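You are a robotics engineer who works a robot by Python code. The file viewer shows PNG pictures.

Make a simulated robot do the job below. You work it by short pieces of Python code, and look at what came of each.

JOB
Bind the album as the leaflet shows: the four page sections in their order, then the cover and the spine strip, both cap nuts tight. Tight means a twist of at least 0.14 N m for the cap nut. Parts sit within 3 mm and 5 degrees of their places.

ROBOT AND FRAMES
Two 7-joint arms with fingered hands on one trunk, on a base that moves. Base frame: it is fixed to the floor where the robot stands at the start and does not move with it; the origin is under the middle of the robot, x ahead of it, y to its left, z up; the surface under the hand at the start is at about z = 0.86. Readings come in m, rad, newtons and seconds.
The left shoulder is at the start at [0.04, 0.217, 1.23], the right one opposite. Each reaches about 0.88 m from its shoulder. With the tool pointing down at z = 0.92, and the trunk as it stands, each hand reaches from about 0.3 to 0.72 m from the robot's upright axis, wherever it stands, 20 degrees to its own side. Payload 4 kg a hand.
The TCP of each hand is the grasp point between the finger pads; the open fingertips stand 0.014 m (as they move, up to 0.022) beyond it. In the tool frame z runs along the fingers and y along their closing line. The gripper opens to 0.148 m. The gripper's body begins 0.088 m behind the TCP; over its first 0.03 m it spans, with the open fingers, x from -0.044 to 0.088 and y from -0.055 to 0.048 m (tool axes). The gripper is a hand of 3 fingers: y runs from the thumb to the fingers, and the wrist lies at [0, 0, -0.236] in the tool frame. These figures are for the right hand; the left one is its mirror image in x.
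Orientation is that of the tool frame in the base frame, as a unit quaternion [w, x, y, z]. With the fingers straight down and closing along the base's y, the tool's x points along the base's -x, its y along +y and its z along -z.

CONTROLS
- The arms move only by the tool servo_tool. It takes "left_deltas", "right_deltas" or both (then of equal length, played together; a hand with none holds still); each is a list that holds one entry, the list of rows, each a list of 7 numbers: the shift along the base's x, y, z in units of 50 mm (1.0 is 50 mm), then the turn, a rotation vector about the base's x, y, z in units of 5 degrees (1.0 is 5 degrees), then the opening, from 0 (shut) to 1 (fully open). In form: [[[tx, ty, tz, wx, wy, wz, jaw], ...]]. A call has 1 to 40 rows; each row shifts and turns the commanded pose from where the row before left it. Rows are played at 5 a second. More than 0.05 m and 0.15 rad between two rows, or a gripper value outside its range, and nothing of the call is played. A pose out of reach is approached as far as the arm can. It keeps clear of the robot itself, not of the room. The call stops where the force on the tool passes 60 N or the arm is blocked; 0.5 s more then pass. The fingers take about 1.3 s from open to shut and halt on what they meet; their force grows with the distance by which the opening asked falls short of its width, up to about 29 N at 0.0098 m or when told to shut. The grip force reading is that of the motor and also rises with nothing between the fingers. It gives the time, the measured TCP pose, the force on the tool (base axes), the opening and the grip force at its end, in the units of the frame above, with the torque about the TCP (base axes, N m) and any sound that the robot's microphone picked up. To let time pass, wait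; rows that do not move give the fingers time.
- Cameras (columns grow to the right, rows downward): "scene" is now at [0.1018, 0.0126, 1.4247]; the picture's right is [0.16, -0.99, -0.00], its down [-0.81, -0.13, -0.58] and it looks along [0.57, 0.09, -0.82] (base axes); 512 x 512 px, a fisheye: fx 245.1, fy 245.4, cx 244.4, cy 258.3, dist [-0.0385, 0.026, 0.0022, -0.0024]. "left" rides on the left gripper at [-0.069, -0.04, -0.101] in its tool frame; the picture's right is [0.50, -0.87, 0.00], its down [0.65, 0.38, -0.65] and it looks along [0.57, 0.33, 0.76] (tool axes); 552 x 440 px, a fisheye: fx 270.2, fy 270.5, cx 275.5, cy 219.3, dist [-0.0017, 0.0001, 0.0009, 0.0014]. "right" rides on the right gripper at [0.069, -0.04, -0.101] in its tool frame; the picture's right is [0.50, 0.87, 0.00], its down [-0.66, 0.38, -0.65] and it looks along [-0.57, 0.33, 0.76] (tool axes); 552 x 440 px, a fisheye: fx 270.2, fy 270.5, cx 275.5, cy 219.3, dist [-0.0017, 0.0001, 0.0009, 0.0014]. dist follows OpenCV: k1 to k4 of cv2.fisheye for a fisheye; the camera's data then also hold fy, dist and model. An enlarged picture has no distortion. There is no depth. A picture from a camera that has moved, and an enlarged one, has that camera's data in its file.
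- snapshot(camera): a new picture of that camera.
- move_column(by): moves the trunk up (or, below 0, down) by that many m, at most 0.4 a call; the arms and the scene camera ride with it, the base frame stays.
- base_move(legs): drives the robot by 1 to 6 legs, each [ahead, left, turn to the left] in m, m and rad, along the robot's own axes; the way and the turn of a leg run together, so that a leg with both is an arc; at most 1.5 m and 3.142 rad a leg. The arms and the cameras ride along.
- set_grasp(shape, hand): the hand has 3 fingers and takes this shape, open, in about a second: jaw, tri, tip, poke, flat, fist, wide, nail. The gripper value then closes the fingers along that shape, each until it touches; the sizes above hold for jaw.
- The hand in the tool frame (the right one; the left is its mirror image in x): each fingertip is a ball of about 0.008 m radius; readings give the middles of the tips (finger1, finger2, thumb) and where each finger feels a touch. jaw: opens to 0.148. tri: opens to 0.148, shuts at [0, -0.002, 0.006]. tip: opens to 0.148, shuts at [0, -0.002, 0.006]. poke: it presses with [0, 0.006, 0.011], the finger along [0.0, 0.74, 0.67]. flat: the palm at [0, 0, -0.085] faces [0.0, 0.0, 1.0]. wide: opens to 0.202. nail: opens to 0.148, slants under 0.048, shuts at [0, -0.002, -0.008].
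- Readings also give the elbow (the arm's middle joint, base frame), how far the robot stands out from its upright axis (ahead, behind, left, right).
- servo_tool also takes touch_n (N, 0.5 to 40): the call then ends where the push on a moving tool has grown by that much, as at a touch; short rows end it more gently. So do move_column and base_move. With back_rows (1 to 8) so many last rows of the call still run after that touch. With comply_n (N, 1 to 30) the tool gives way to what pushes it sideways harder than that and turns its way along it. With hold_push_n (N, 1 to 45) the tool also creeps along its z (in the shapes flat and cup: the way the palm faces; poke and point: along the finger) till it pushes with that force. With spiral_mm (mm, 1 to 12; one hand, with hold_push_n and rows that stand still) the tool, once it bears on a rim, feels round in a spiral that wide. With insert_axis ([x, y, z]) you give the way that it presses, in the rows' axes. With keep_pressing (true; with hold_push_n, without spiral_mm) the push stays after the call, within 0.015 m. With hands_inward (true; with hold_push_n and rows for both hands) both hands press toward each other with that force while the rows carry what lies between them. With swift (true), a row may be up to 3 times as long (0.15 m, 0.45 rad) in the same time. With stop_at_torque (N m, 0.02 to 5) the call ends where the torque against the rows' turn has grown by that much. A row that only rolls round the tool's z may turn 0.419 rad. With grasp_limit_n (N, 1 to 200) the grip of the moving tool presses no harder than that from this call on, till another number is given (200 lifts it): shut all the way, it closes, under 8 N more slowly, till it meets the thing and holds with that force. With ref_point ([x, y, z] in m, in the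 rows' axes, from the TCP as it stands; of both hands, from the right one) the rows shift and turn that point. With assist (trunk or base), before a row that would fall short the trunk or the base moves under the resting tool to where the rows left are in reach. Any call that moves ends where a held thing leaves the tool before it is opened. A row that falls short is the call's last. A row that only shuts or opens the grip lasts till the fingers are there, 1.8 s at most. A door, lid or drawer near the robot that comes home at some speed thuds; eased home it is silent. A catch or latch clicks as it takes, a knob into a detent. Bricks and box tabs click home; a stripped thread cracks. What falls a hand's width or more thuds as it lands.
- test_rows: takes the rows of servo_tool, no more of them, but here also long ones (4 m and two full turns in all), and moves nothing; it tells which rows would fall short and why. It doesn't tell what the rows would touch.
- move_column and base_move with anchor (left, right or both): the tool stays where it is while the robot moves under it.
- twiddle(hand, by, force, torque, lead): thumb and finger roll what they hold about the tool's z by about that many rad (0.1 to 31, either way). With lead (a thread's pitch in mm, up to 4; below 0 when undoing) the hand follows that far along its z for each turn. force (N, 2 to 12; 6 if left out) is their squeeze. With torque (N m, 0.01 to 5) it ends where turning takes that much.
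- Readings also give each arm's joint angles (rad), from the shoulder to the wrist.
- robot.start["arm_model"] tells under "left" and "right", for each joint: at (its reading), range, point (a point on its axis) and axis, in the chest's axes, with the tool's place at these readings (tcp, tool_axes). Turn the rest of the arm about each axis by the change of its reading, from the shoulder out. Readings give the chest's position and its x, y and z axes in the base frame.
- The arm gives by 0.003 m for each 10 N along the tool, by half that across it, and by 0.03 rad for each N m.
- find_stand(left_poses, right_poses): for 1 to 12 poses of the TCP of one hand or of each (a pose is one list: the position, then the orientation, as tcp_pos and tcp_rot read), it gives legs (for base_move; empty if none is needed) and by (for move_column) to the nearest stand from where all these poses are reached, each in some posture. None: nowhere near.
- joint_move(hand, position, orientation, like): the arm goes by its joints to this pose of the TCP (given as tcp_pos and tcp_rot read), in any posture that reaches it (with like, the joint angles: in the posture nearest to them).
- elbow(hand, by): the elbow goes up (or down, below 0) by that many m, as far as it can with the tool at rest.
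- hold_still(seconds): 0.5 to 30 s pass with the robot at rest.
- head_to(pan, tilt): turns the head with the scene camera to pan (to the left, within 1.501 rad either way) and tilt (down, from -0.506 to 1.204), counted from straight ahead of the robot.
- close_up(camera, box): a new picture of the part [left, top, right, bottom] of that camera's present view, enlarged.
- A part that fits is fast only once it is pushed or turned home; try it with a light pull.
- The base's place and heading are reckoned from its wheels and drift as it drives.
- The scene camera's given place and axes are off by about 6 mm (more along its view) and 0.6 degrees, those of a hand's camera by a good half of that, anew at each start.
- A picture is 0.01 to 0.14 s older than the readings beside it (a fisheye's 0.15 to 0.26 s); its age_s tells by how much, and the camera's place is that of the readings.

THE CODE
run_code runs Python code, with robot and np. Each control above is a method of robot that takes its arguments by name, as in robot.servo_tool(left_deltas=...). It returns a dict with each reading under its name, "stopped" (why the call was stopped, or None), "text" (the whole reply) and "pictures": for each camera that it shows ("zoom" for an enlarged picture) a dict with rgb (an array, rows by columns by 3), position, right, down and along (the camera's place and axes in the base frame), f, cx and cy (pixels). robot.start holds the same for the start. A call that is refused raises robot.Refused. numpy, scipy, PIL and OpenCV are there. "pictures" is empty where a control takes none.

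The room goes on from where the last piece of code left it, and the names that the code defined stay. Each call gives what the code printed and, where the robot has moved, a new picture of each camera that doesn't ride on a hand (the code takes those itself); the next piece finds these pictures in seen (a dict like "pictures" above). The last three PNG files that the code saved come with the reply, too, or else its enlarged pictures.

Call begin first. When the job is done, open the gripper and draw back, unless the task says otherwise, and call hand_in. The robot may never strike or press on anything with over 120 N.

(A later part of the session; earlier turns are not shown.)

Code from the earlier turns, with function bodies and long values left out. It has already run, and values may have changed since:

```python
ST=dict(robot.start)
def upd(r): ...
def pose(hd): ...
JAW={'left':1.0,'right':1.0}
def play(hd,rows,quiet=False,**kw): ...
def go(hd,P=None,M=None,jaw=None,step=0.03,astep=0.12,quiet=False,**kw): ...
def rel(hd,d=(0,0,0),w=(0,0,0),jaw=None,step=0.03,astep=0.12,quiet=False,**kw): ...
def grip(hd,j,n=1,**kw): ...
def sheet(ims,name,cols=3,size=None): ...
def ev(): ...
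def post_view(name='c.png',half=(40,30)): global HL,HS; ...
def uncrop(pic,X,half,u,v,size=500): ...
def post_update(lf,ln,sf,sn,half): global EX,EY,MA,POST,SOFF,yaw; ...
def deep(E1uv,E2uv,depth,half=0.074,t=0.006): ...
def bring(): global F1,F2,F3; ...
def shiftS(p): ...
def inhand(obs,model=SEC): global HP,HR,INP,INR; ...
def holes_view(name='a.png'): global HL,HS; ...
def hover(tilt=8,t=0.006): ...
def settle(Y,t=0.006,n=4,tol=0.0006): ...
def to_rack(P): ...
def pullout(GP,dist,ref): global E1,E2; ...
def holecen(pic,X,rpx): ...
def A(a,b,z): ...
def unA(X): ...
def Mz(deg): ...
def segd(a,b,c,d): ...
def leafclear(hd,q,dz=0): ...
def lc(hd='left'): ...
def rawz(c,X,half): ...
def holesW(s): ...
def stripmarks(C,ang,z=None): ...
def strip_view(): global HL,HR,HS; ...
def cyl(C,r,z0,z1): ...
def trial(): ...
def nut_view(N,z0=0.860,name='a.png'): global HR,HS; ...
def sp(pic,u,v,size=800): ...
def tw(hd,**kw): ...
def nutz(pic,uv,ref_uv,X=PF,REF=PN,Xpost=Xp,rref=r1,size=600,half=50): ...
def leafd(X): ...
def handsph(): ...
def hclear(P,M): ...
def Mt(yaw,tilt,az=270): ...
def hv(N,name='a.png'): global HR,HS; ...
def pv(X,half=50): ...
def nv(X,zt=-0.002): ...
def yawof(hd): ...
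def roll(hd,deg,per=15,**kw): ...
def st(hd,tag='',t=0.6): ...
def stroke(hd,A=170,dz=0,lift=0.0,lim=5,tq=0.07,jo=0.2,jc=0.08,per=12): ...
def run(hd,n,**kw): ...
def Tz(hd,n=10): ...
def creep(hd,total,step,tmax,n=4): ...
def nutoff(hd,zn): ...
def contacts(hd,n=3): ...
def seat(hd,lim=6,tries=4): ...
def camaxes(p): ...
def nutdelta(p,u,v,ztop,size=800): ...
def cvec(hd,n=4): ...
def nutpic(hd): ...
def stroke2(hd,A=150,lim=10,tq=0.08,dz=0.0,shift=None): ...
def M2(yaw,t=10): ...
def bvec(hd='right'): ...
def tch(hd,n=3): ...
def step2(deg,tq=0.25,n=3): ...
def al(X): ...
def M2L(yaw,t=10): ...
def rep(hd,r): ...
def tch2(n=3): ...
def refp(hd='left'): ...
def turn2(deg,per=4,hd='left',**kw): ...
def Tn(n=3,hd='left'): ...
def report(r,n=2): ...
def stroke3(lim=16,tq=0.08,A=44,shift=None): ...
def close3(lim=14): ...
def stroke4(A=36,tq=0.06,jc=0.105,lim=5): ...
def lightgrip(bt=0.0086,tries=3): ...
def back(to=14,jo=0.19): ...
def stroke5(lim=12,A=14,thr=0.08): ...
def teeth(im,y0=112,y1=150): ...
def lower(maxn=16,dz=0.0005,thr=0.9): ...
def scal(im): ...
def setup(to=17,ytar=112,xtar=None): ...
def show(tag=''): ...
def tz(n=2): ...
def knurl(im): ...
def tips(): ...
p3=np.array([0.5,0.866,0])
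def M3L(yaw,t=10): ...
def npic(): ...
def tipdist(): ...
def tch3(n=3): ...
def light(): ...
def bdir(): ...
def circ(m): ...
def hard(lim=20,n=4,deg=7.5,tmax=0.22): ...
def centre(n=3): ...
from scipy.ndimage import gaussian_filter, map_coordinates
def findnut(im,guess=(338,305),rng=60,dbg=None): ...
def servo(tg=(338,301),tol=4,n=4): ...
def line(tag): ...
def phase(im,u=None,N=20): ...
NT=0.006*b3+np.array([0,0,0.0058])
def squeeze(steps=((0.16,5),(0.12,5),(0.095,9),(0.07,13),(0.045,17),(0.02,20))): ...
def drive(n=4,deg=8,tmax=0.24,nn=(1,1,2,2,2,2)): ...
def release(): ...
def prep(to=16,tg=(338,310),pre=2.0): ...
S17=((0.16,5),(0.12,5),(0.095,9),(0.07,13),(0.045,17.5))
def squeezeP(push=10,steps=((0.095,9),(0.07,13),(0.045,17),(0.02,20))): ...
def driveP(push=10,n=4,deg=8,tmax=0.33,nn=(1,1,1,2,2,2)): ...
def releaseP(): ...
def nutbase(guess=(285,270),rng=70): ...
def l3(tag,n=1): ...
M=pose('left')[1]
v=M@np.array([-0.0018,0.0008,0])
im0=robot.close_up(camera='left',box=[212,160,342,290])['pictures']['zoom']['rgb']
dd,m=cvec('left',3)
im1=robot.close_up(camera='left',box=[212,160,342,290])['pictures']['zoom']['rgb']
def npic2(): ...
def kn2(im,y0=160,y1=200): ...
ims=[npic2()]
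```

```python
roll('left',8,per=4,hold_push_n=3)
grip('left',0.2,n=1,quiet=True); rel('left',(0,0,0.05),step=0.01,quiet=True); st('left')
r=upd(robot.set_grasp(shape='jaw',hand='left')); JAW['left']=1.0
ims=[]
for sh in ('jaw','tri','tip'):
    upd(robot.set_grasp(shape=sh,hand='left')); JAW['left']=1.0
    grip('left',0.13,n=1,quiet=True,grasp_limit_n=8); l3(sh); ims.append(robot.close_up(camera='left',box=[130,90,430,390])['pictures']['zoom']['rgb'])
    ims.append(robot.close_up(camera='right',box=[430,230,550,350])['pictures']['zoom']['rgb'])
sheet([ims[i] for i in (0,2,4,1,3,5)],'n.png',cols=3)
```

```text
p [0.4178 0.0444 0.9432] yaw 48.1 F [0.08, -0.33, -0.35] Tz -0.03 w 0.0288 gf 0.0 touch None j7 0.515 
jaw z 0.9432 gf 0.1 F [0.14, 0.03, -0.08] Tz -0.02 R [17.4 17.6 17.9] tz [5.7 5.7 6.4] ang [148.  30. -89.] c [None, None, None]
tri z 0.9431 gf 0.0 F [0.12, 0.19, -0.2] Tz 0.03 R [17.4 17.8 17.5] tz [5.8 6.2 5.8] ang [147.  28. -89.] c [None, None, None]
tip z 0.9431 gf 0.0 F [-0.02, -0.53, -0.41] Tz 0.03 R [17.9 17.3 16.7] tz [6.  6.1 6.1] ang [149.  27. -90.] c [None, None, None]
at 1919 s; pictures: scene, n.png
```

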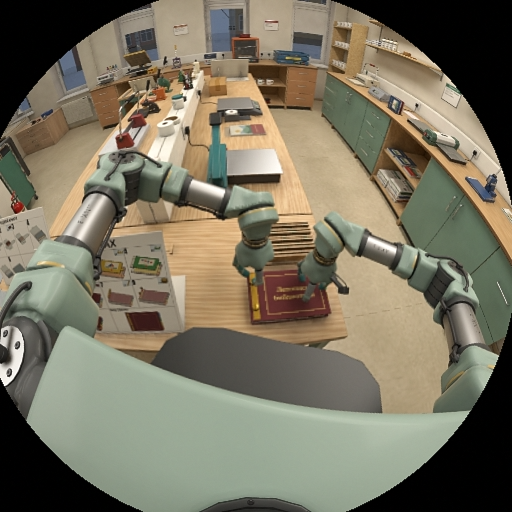

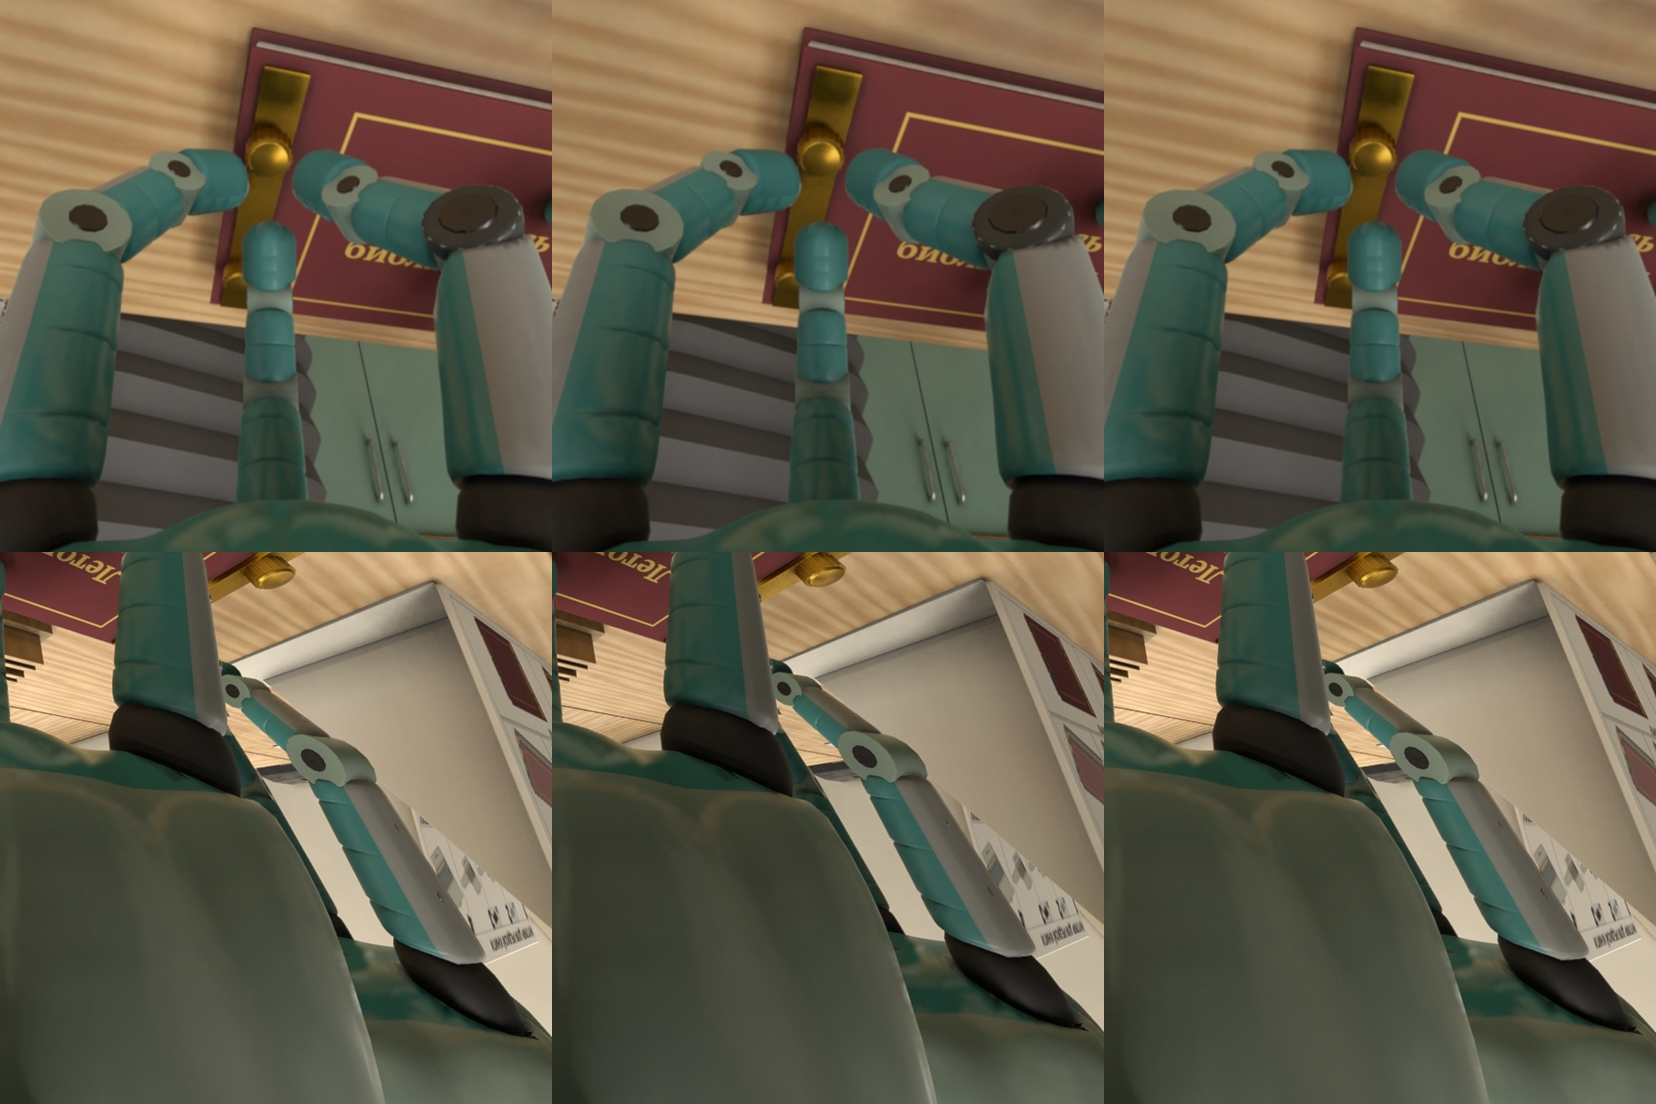

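```python
Y3=-24.0
grip('left',0.21,n=1,quiet=True)
go('left',np.array([0.4235,0.045,0.93]),M3L(Y3+14),step=0.01,astep=0.09); rel('left',(0,0,0.9125-pose('left')[0][2]),step=0.004,touch_n=3,quiet=True)
d=prep(to=14,tg=(335,309),pre=0.7)
def guard():
    t=np.array(ST['left_fingertips']); a=np.degrees(np.arctan2(t[1,1],t[1,0])); return tipdist()>24.5 and a<45 and np.hypot(t[2,0],t[2,1])>0.0135
ims=[d]; ok=True
for j,lim,push in [(0.16,5,0),(0.12,5,0),(0.095,9,0),(0.07,13,0),(0.07,13,6),(0.045,17,9),(0.02,21,12)]:
    kw=dict(hold_push_n=push,keep_pressing=True) if push else {}
    if push and j!=JAW['left']: grip('left',JAW['left'],n=3,quiet=True,**kw)
    grip('left',j,n=4 if push else 1,quiet=True,grasp_limit_n=lim,**kw)
    if j<0.1: l3('lim %d push %d td %.1f'%(lim,push,tipdist())); ims.append(npic())
    if not guard(): ok=False; break
print(ok)
if not ok: print(releaseP())
sheet(ims,'n.png',cols=3)
```

```text
left t=1923.1 p [0.4238 0.044  0.931 ] F [0.4, -0.7, 0.3] w 0.0308 gf 0.1  
   nut px [330.5 306.5] err b,p [0.  0.9]
   nut px [336.5 308. ] err b,p [0.6 0.8]
touch after 9 [0.424  0.0442 0.9092] [0.  0.2 2. ] [None, [0.0202, 0.0068, 0.0155], [0.0056, -0.025, 0.0148]]
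   nut px [332.  321.5] err b,p [0.6 1.5]
   nut px [335.  315.5] err b,p [0.4 0.7]
   nut px [336.5 312.5] err b,p [0.4 0.3]
   nut px [336.5 309.5] err b,p [ 0.2 -0. ]
   preload [ 0.9 -0.8  3.3] [336.5 309.5]
lim 9 push 0 td 26.6 z 0.9105 gf 9.0 F [-1.27, -1.63, 3.94] Tz 0.04 R [ 8.3 14.6 14.6] tz [1.  4.1 4.8] ang [150.  32. -93.] c [(4.5, 5.6), (12.6, 10.6), (11.5, 5.3)]
lim 13 push 0 td 25.9 z 0.9106 gf 12.7 F [-1.14, -1.93, 4.0] Tz 0.0 R [ 7.5 14.6 14.8] tz [0.9 4.1 4.1] ang [141.  32. -91.] c [(3.7, 6.3), (12.8, 10.8), (12.0, 4.8)]
lim 13 push 6 td 26.3 z 0.9105 gf 13.2 F [-0.72, -1.72, 4.61] Tz -0.03 R [ 7.1 14.1 14.8] tz [0.5 4.  4.1] ang [145.  39. -91.] c [(4.9, 9.2), (11.4, 12.7), (12.0, 4.6)]
lim 17 push 9 td 24.5 z 0.9102 gf 17.1 F [-0.7, -1.1, 7.75] Tz 0.03 R [ 7.1 14.1 13. ] tz [0.5 4.  3.9] ang [145.  39. -90.] c [(4.6, 7.7), (12.6, 12.0), (12.6, 3.1)]
False
True
at 1949 s; pictures: scene, n.png
```

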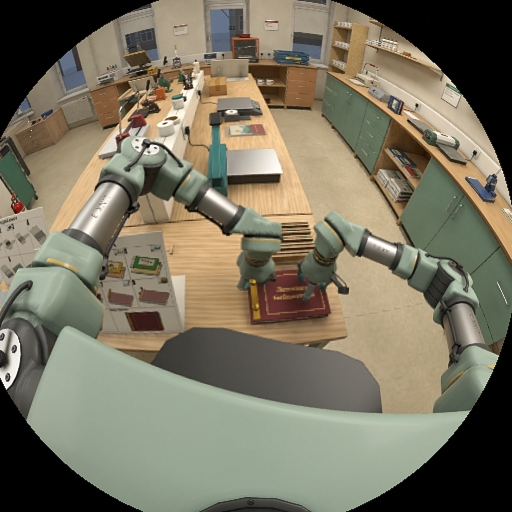

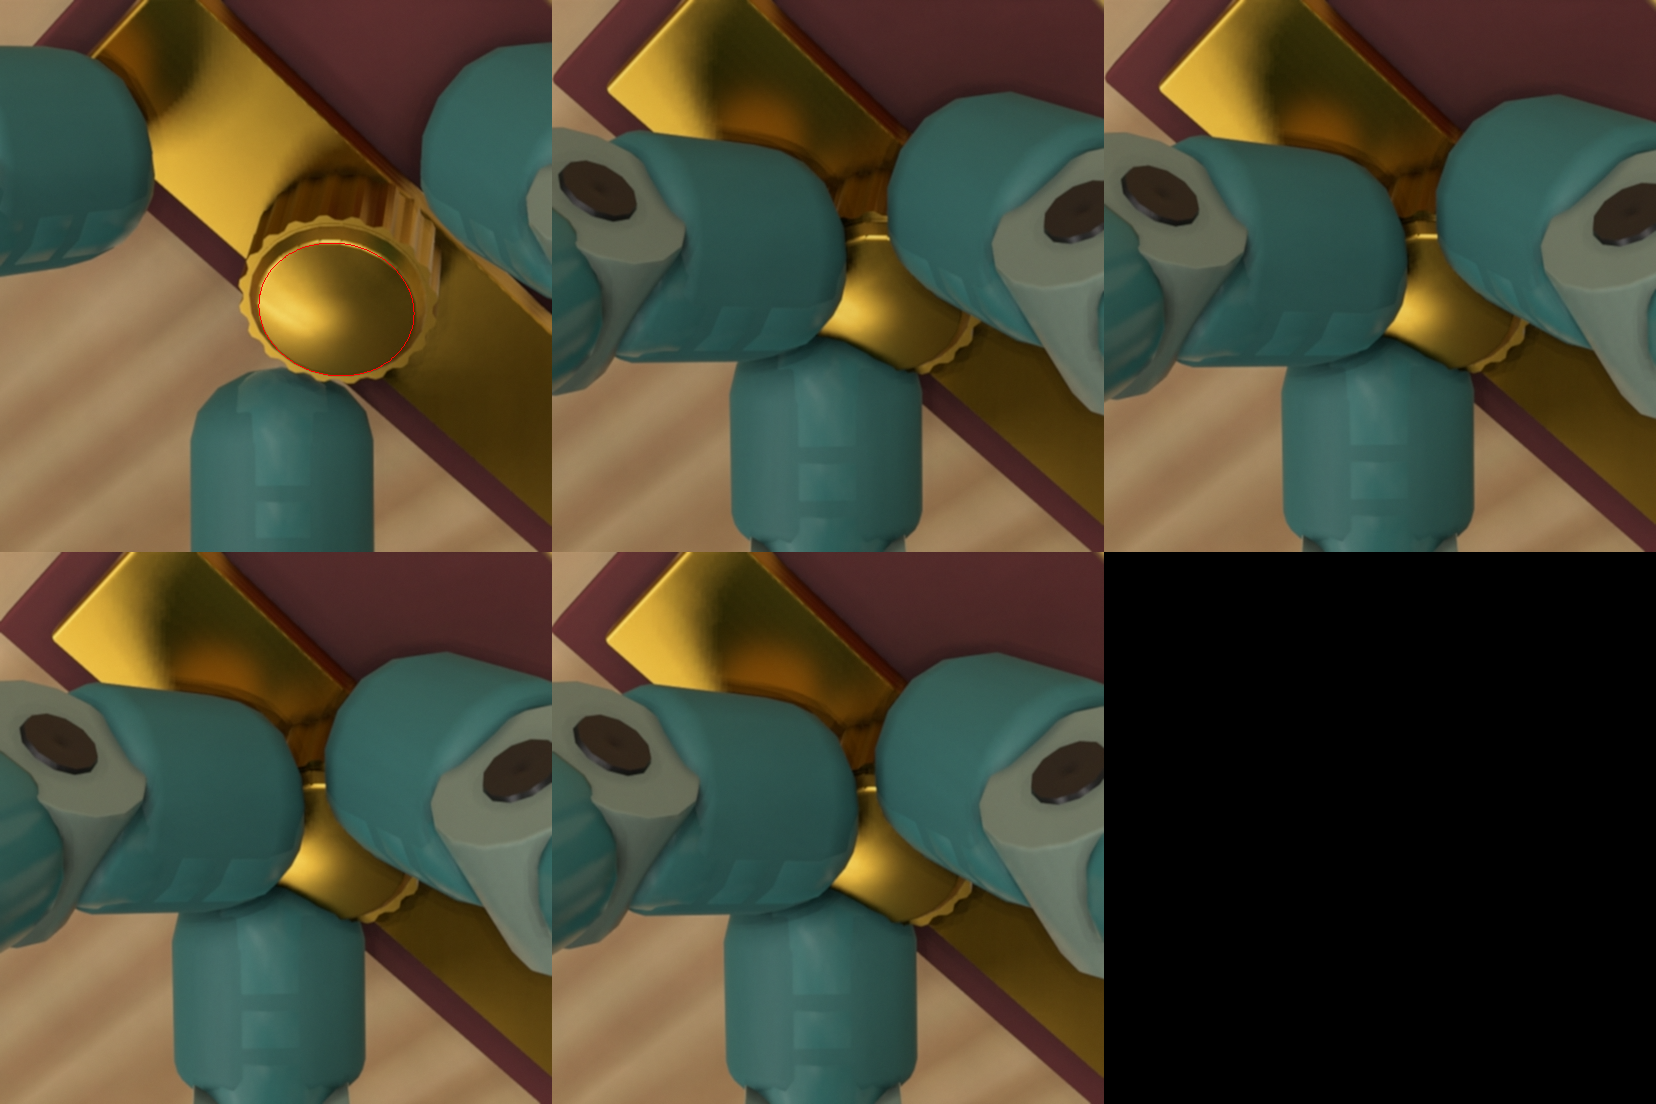

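```python
def phase2(im,arcs=((-135,-45),),u=None,guess=(338,309),rng=25):
    if u is None: u=findnut(im,guess,rng)
    g=gaussian_filter(im.astype(float).mean(2),1.0); a,b,ph=96,83,0.2; c,s=np.cos(ph),np.sin(ph); z=0;N=18
    for a0,a1 in arcs:
        th=np.radians(np.arange(a0,a1,1.0)); V=0
        for k in (-3,-1.5,0,1.5,3):
            ex=(a+k)*np.cos(th)*c-(b+k)*np.sin(th)*s; ey=(a+k)*np.cos(th)*s+(b+k)*np.sin(th)*c
            V=V+map_coordinates(g,[u[1]-8+ey,u[0]+1+ex],order=1)
        V=V-np.polyval(np.polyfit(th,V,2),th); z+=(V*np.hanning(len(th))*np.exp(-1j*N*th)).sum()/len(th)
    return u,-np.degrees(np.angle(z))/N,abs(z)
def nutang(im,closed=False):
    u,p,m=phase2(im,((-120,-72),) if closed else ((-135,-50),)); A=(yawof('left')-p)%20
    print('     nut px',u,'rel %.1f abs %.1f (q %.0f)'%(p,A,m)); return A
def prep(to=11,tg=(343,312),lift=0.0003):
    grip('left',0.21,n=1,quiet=True); rel('left',(0,0,0.0018),quiet=True)
    turn2(Y3+to-yawof('left'),per=6)
    import io,contextlib
    with contextlib.redirect_stdout(io.StringIO()):
        servo((tg[0],tg[1]-9),tol=6,n=3); lower(18,dz=0.0004,thr=0.7)
        for k in range(4):
            rel('left',(0,0,lift),quiet=True); T,F=Tz('left',1)
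            if F[2]<1.0: break
        d=servo(tg,tol=3.6,n=5)
    T,F=Tz('left',1); print('prep yaw %.1f'%yawof('left'),pose('left')[0].round(4),F.round(1)); nutang(npic()); return d
def drive(n=3,deg=7.5,tmax=0.24,nn=(1,1,2,2,2,2)):
    ims=[npic()]; nutang(ims[0],True); out=[]
    for k in range(n):
        r=turn2(-deg,per=deg/2); t,F,tc=report(r,nn[k]); ims.append(npic()); nutang(ims[-1],True); out.append(t)
        if r['stopped'] or abs(F[2])>5.5 or t>tmax or not guard(): print('   td %.1f'%tipdist()); break
    return ims,out
def cycle(to=11,tg=(343,312),steps=S17,n=3,deg=7.5):
    d=prep(to,tg); ims=[]; out=[]
    if squeeze(steps) and guard(): ims,out=drive(n,deg)
    else: ims=[npic()]; tips()
    bad=release(); im=npic(); print('released',bad); nutang(im); return [d]+ims+[im],out
ims,out=cycle()
sheet(ims,'n.png',cols=3)
```

```text
prep yaw -13.1 [0.4229 0.0468 0.9091] [-0.4 -0.   2.2]
     nut px [340. 311.] rel 7.3 abs 19.6 (q 26)
  j 0.16 gf 2.2 td 31.6 [-1.1, -0.6, 0.7];  j 0.12 gf 5.1 td 31.2 [-1.7, -0.2, 0.7];  j 0.095 gf 6.7 td 31.0 [-1.9, -0.9, 1.0];  j 0.07 gf 9.1 td 29.5 [-1.8, -1.9, 0.4];  j 0.045 gf 17.7 td 27.9 [-1.7, -1.2, 2.5];
     nut px [343.  306.5] rel 5.0 abs 1.8 (q 13)
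  yaw -20.3 [0.4233 0.0458 0.9105] T0 0.09 Tn 0.042 F [0.6 0.1 1.2] gf 17.4 [[-2.3, 1.5, 6.3], [11.2, 4.4, 5.1], [1.2, -12.9, 5.7]]  
     nut px [349.  306.5] rel -2.8 abs 2.5 (q 24)
  yaw -28.0 [0.4248 0.0468 0.9105] T0 0.18 Tn 0.137 F [ 1.8 -0.9  3.2] gf 17.7 [[-1.1, 0.3, 4.7], [8.6, 3.5, 7.1], [2.1, -13.1, 5.5]]  
     nut px [358.  306.5] rel -7.9 abs 19.9 (q 9)
  yaw -35.3 [0.4258 0.0452 0.9094] T0 0.16 Tn 0.139 F [ 2.3 -1.8  3.9] gf 18.0 [[0.2, 0.0, 5.6], [10.6, 3.9, 6.0], [3.1, -13.8, 4.7]]  
     nut px [362.5 309.5] rel 5.6 abs 19.2 (q 15)
released False
     nut px [362.5 321.5] rel 7.9 abs 17.0 (q 21)
at 1973 s; pictures: scene, n.png
```

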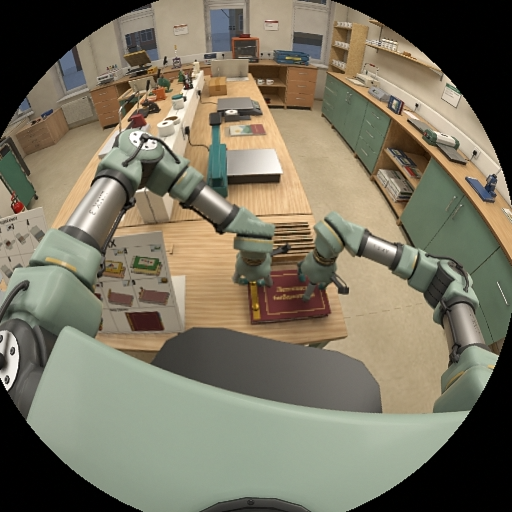

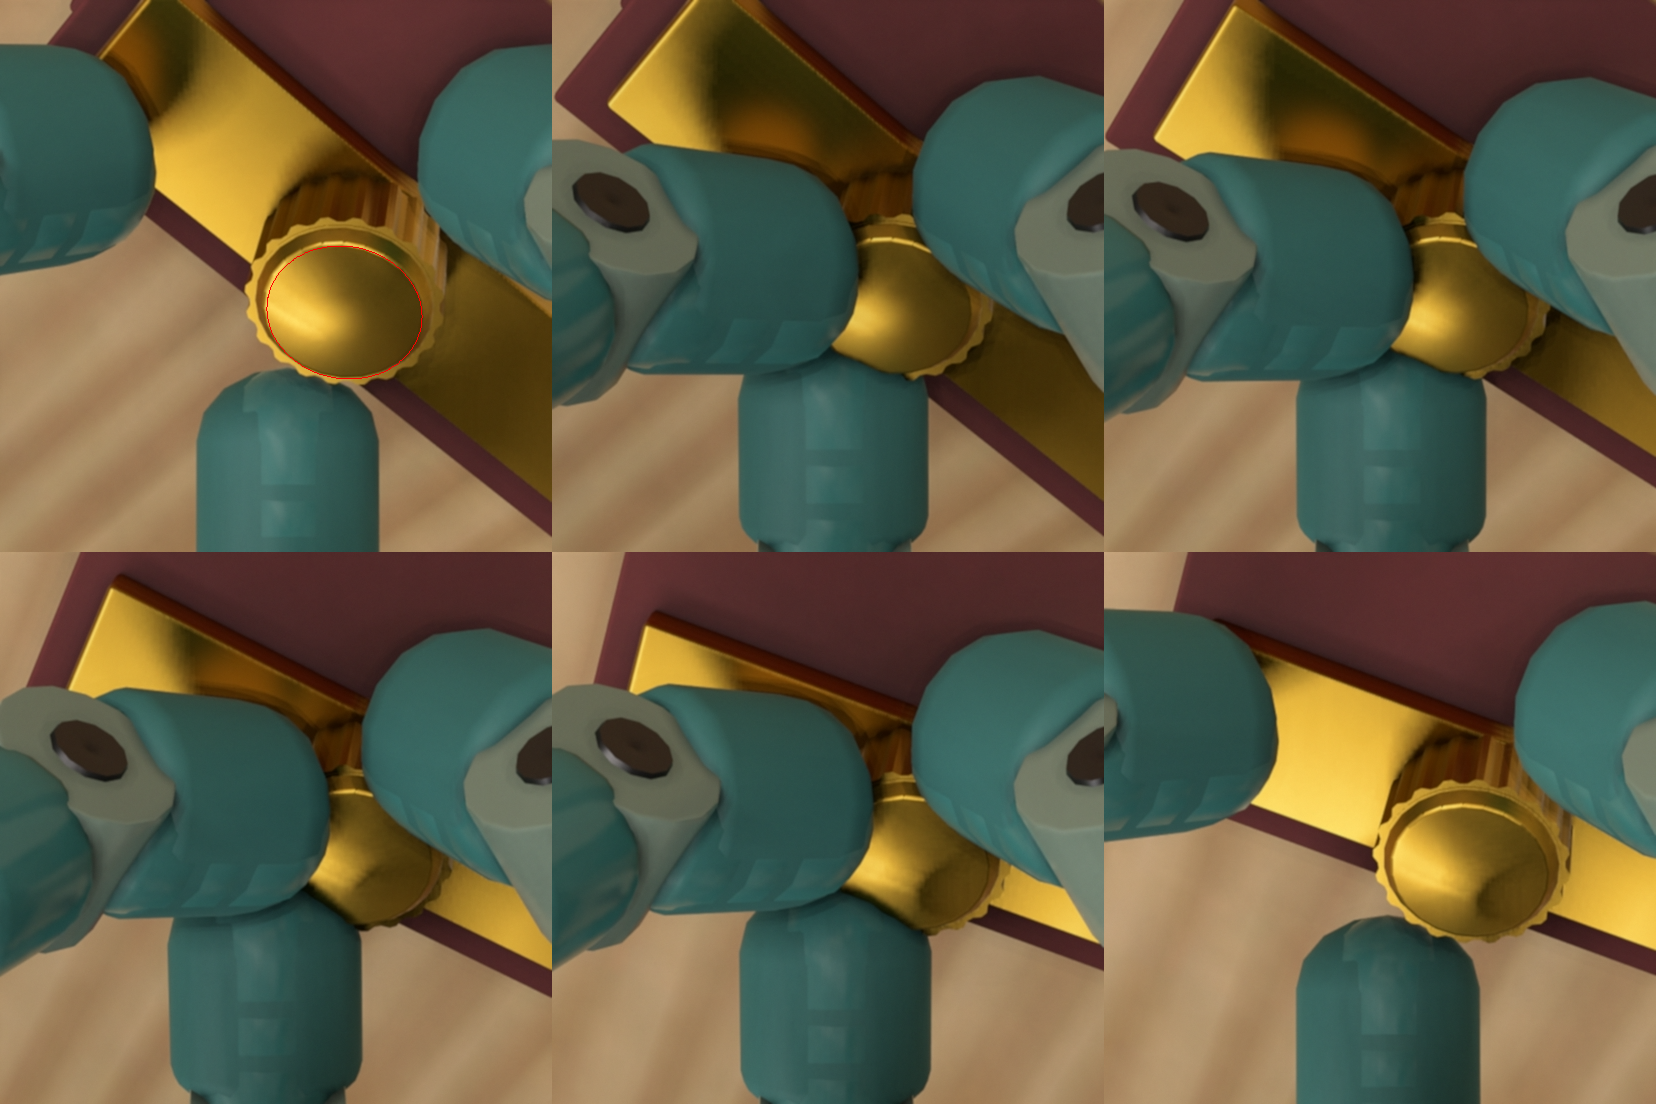

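```python
r=grip('right',JAW['right'],n=8,quiet=True,hold_push_n=28,keep_pressing=True); st('right')
def turn3(deg,per,off=0.007,**kw):
    n=int(np.ceil(abs(deg)/per)); v=pose('left')[1]@(NT+off*p3)
    return play('left',[[0,0,0,0,0,deg/n/5,float(JAW['left'])]]*n,quiet=True,ref_point=[float(v[0]),float(v[1]),0.0],**kw)
def drive(n=3,deg=7.5,tmax=0.25,nn=(1,2,2,2,2,2),off=0.007):
    ims=[npic()]; nutang(ims[0],True); out=[]
    for k in range(n):
        r=turn3(-deg,per=deg/2,off=off); t,F,tc=report(r,nn[k]); ims.append(npic()); nutang(ims[-1],True); out.append(t)
        if r['stopped'] or abs(F[2])>5.5 or t>tmax or not guard() or np.hypot(F[0],F[1])>9: print('   td %.1f'%tipdist()); break
    return ims,out
ims,out=cycle(n=4,deg=6.5)
sheet(ims,'n.png',cols=4,size=440)
```

```text
p [ 0.4042 -0.1239  0.9069] yaw 4.6 F [-1.39, -1.23, 29.54] Tz 0.01 w 0.0508 gf 0.1 touch [(32.9, 14.9), (31.7, 14.4), (36.4, 15.5)] j7 2.0 
prep yaw -13.0 [0.4253 0.0464 0.9085] [-0.1  0.2  0.4]
     nut px [341.5 315.5] rel 8.6 abs 18.4 (q 27)
  j 0.16 gf 2.7 td 33.2 [-1.3, 0.8, 1.0];  j 0.12 gf 3.0 td 31.7 [-1.5, 0.4, -1.1];  j 0.095 gf 8.9 td 28.8 [-2.1, -0.8, -0.7];  j 0.07 gf 13.1 td 28.8 [-1.3, 0.1, 0.5];  j 0.045 gf 17.5 td 28.8 [-2.5, -0.4, 0.8];
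     nut px [340.  306.5] rel 4.9 abs 2.1 (q 8)
  yaw -19.2 [0.4242 0.0471 0.9104] T0 0.08 Tn 0.144 F [1.  0.8 2.1] gf 17.6 [[-1.5, 2.3, 7.9], [11.3, 4.3, 5.2], [2.2, -10.7, 4.8]]  
     nut px [346. 302.] rel -6.0 abs 6.8 (q 16)
  yaw -26.0 [0.4196 0.046  0.914 ] T0 0.12 Tn -0.008 F [-4.2  1.8  8.5] gf 17.9 [[-2.7, 2.0, 6.4], [11.3, 5.0, 5.1], [2.5, -12.3, 4.1]]  
     nut px [343. 284.] rel -5.9 abs 20.0 (q 1)
   td 20.0
released True
     nut px [317.5 284. ] rel 9.5 abs 4.0 (q 1)
at 2003 s; pictures: scene, n.png
```

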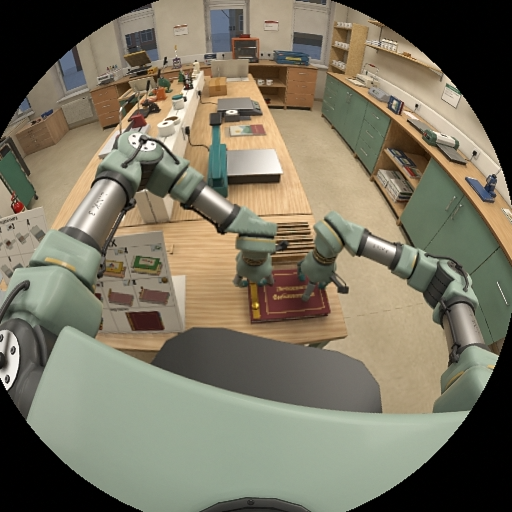

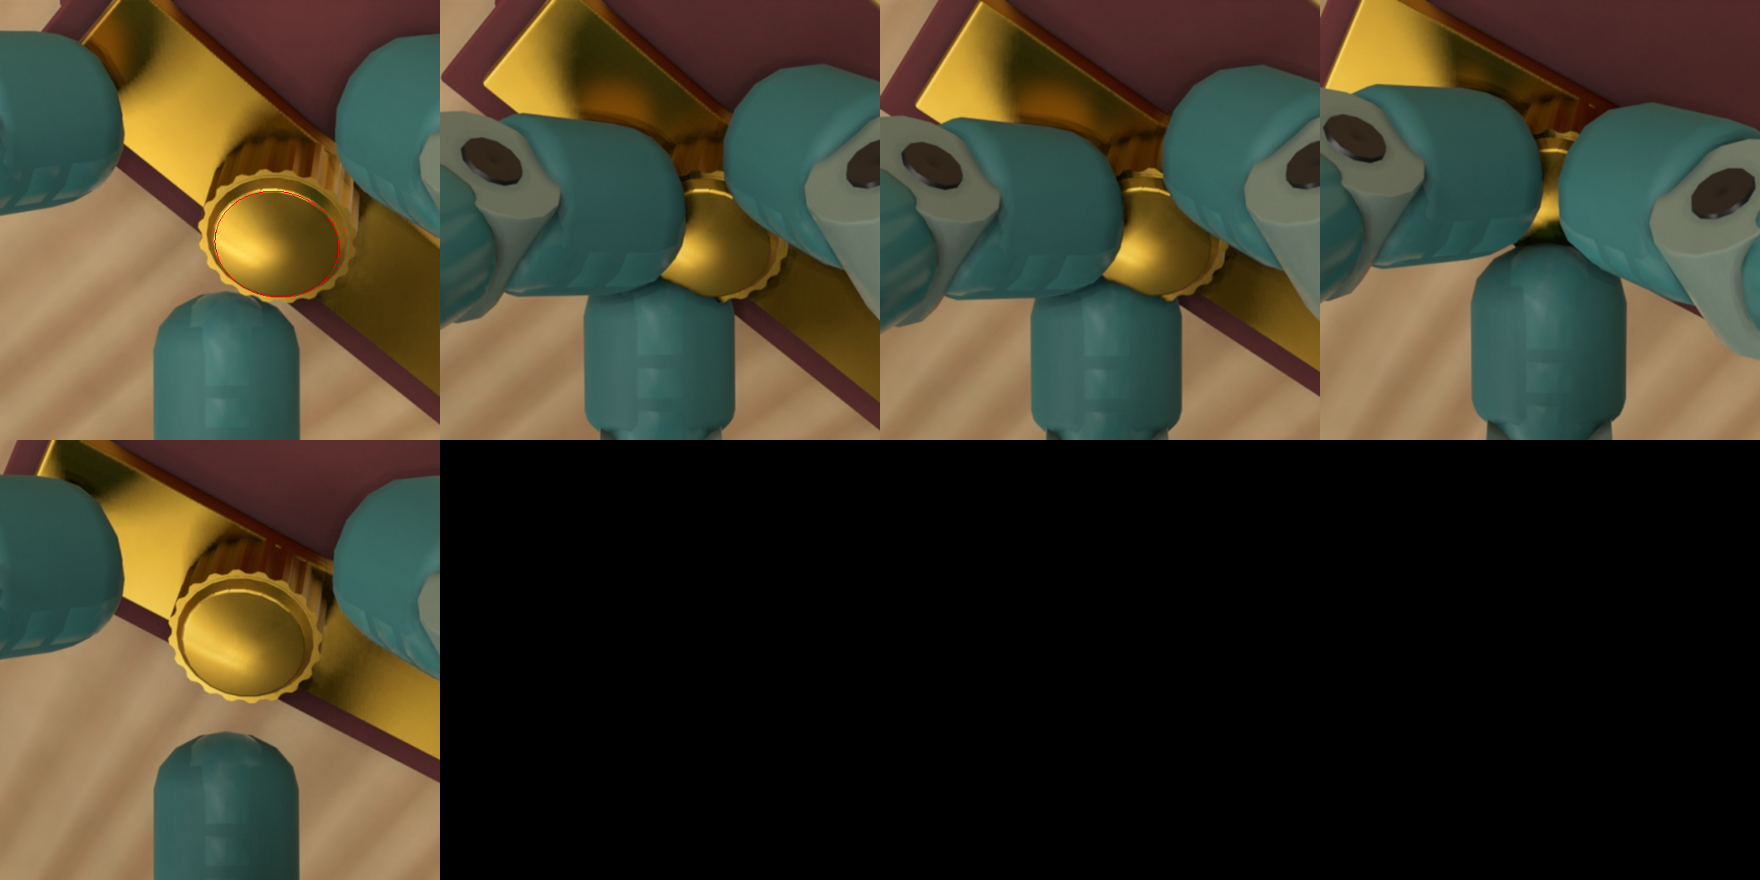

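```python
T,F=Tz('left',12); print('free',T,F); T0b=T.copy(); F0b=F.copy()
d=prep(10,(345,313))
squeeze(((0.16,5),(0.12,5),(0.095,7)))
ims=[d]
for k in range(4):
    r=turn3(-5,per=2.5,off=0.006); t,F,tc=report(r,5); tips(); ims.append(npic()); nutang(ims[-1],True)
    if not guard(): break
release(); nutang(npic())
sheet(ims,'n.png',cols=3)
```

```text
free [-0.0033 -0.0042 -0.0083] [-0.03   -0.0075  0.0367]
prep yaw -14.4 [0.4257 0.0446 0.91  ] [0.3 0.1 0. ]
     nut px [335.5 317. ] rel 7.7 abs 17.9 (q 26)
  j 0.16 gf 2.7 td 31.9 [-1.0, 0.1, 0.6];  j 0.12 gf 3.2 td 31.4 [-1.8, 1.5, 0.0];  j 0.095 gf 2.8 td 31.5 [-1.3, 0.9, 1.4];
  yaw -19.1 [0.4263 0.0453 0.9092] T0 0.00 Tn 0.035 F [-0.7 -0.4  0.8] gf 3.3 [None, [10.5, 4.7, 5.4], [2.2, -11.5, 6.6]]  
  tips [[-13.5, 7.4, 3.5], [15.5, 8.1, 4.5], [-0.1, -17.3, 6.8]] ang [151.  28. -90.]
     nut px [329.5 306.5] rel 2.4 abs 18.5 (q 37)
  yaw -24.1 [0.4246 0.0455 0.9096] T0 0.02 Tn 0.021 F [-1.3 -1.1  0.1] gf 3.4 [None, [10.2, 5.6, 5.9], [2.0, -11.4, 6.0]]  
  tips [[-12.3, 6.1, 3.8], [15.5, 8.1, 4.5], [0.4, -17.4, 5.9]] ang [154.  28. -89.]
     nut px [316.  300.5] rel -3.9 abs 19.8 (q 36)
  yaw -29.0 [0.4246 0.0453 0.9097] T0 0.04 Tn 0.029 F [-1.2 -1.   0.2] gf 2.8 [None, [10.7, 5.5, 5.7], [1.0, -11.0, 6.4]]  
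  tips [[-12.3, 6.1, 3.8], [14.7, 9.8, 5.5], [0.4, -17.4, 5.9]] ang [154.  34. -89.]
     nut px [313. 299.] rel -9.5 abs 0.4 (q 35)
  yaw -34.3 [0.4233 0.0442 0.9099] T0 0.02 Tn 0.037 F [-1.6  1.4  0.2] gf 7.1 [[-6.1, 3.3, 7.0], [11.2, 4.8, 5.6], [1.7, -10.1, 5.5]]  
  tips [[-11.1, 7.8, 3.6], [15.3, 9.0, 5.2], [-0.3, -16.0, 4.5]] ang [145.  30. -91.]
     nut px [313.  303.5] rel -0.7 abs 6.4 (q 23)
     nut px [313.  288.5] rel 0.7 abs 5.0 (q 9)
at 2053 s; pictures: scene, n.png
```

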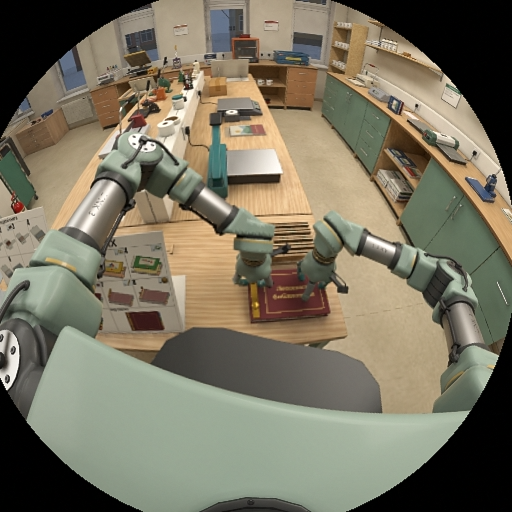

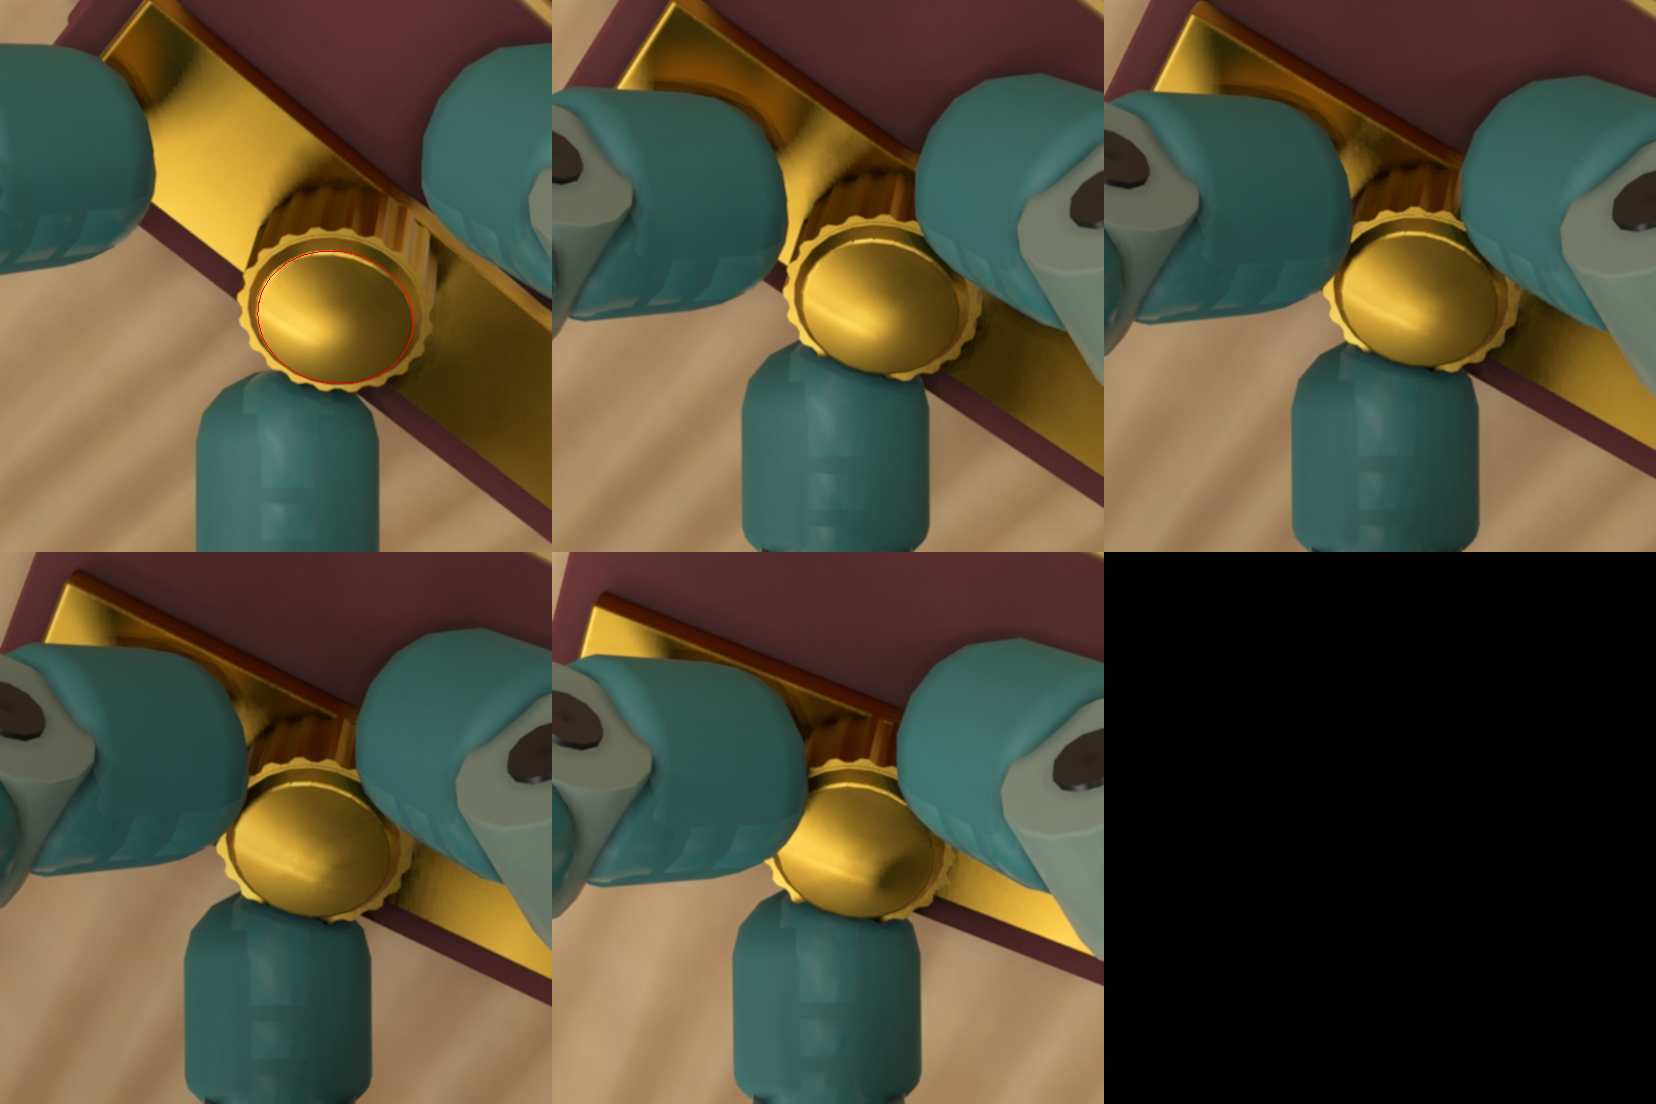

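```python
def turn3(deg,per,off=0.003,dz=0.0,**kw):
    n=int(np.ceil(abs(deg)/per)); v=pose('left')[1]@(NT+off*p3)
    return play('left',[[0,0,dz/n/0.05,0,0,deg/n/5,float(JAW['left'])]]*n,quiet=True,ref_point=[float(v[0]),float(v[1]),0.0],**kw)
def nutang(im,closed=False):
    u,p,m=phase2(im,((-120,-72),) if closed else ((-135,-50),),rng=25 if closed else 45); A=(yawof('left')-p)%20
    print('     nut px',u,'rel %.1f abs %.1f (q %.0f)'%(p,A,m)); return A
def cycle(to=8,tg=(343,312),last=(0.02,20),down=0.0015,dz=0.0004,n=3,deg=7,off=0.003,nn=(1,2,2,2,2)):
    d=prep(to,tg); ims=[]; out=[]
    ok=squeeze(((0.16,5),(0.12,5),(0.095,9),(0.07,13),(0.045,17))) and guard()
    if ok:
        rel('left',(0,0,-down),quiet=True); print('  down',ST['left_force'],'td %.1f'%tipdist())
        ok=guard() and (last is None or squeeze((last,))) and guard()
    ims=[npic()]
    if ok:
        nutang(ims[0],True)
        for k in range(n):
            r=turn3(-deg,per=deg/2,off=off,dz=-dz); t,F,tc=report(r,nn[k]); ims.append(npic()); nutang(ims[-1],True); out.append(t); print('     td %.1f'%tipdist())
            if r['stopped'] or abs(F[2])>16 or t>0.3 or not guard() or np.hypot(F[0],F[1])>9: break
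    else: tips()
    bad=tipdist()<24.5
    if bad: rel('left',(0,0,0.004),quiet=True); grip('left',0.21,n=1,quiet=True)
    else: rel('left',(0,0,down+dz*len(out)),jaw=0.21,quiet=True); grip('left',0.21,n=1,quiet=True)
    im=npic(); print('released',bad); nutang(im); return [d]+ims+[im],out
ims,out=cycle()
sheet(ims,'n.png',cols=3)
```

```text
prep yaw -15.9 [0.4248 0.0482 0.9096] [ 1.1 -0.6  2.2]
     nut px [341.  298.5] rel 5.2 abs 18.9 (q 15)
  j 0.16 gf 3.0 td 29.7 [-1.4, -1.2, 0.6];  j 0.12 gf 2.9 td 31.9 [-1.0, -1.9, 0.5];  j 0.095 gf 3.7 td 30.2 [-1.5, -1.4, 0.0];  j 0.07 gf 13.1 td 29.0 [-1.3, -0.5, 0.4];  j 0.045 gf 17.0 td 29.0 [-1.2, -1.6, 0.1];
  down [-1.8, -0.4, 2.4] td 29.0
  j 0.02 gf 19.7 td 29.0 [-1.9, -0.7, 3.4];
     nut px [338.5 296. ] rel 3.3 abs 0.9 (q 24)
  yaw -22.7 [0.4274 0.0471 0.9108] T0 0.11 Tn 0.124 F [ 1.7 -0.7  4.6] gf 20.4 [[-3.0, 2.1, 6.5], [7.1, 4.5, 6.9], [2.2, -13.1, 5.0]]  
     nut px [355.  297.5] rel -7.7 abs 5.0 (q 23)
     td 28.9
released False
     nut px [338. 297.] rel -1.6 abs 18.7 (q 24)
at 2077 s; pictures: scene, n.png
```

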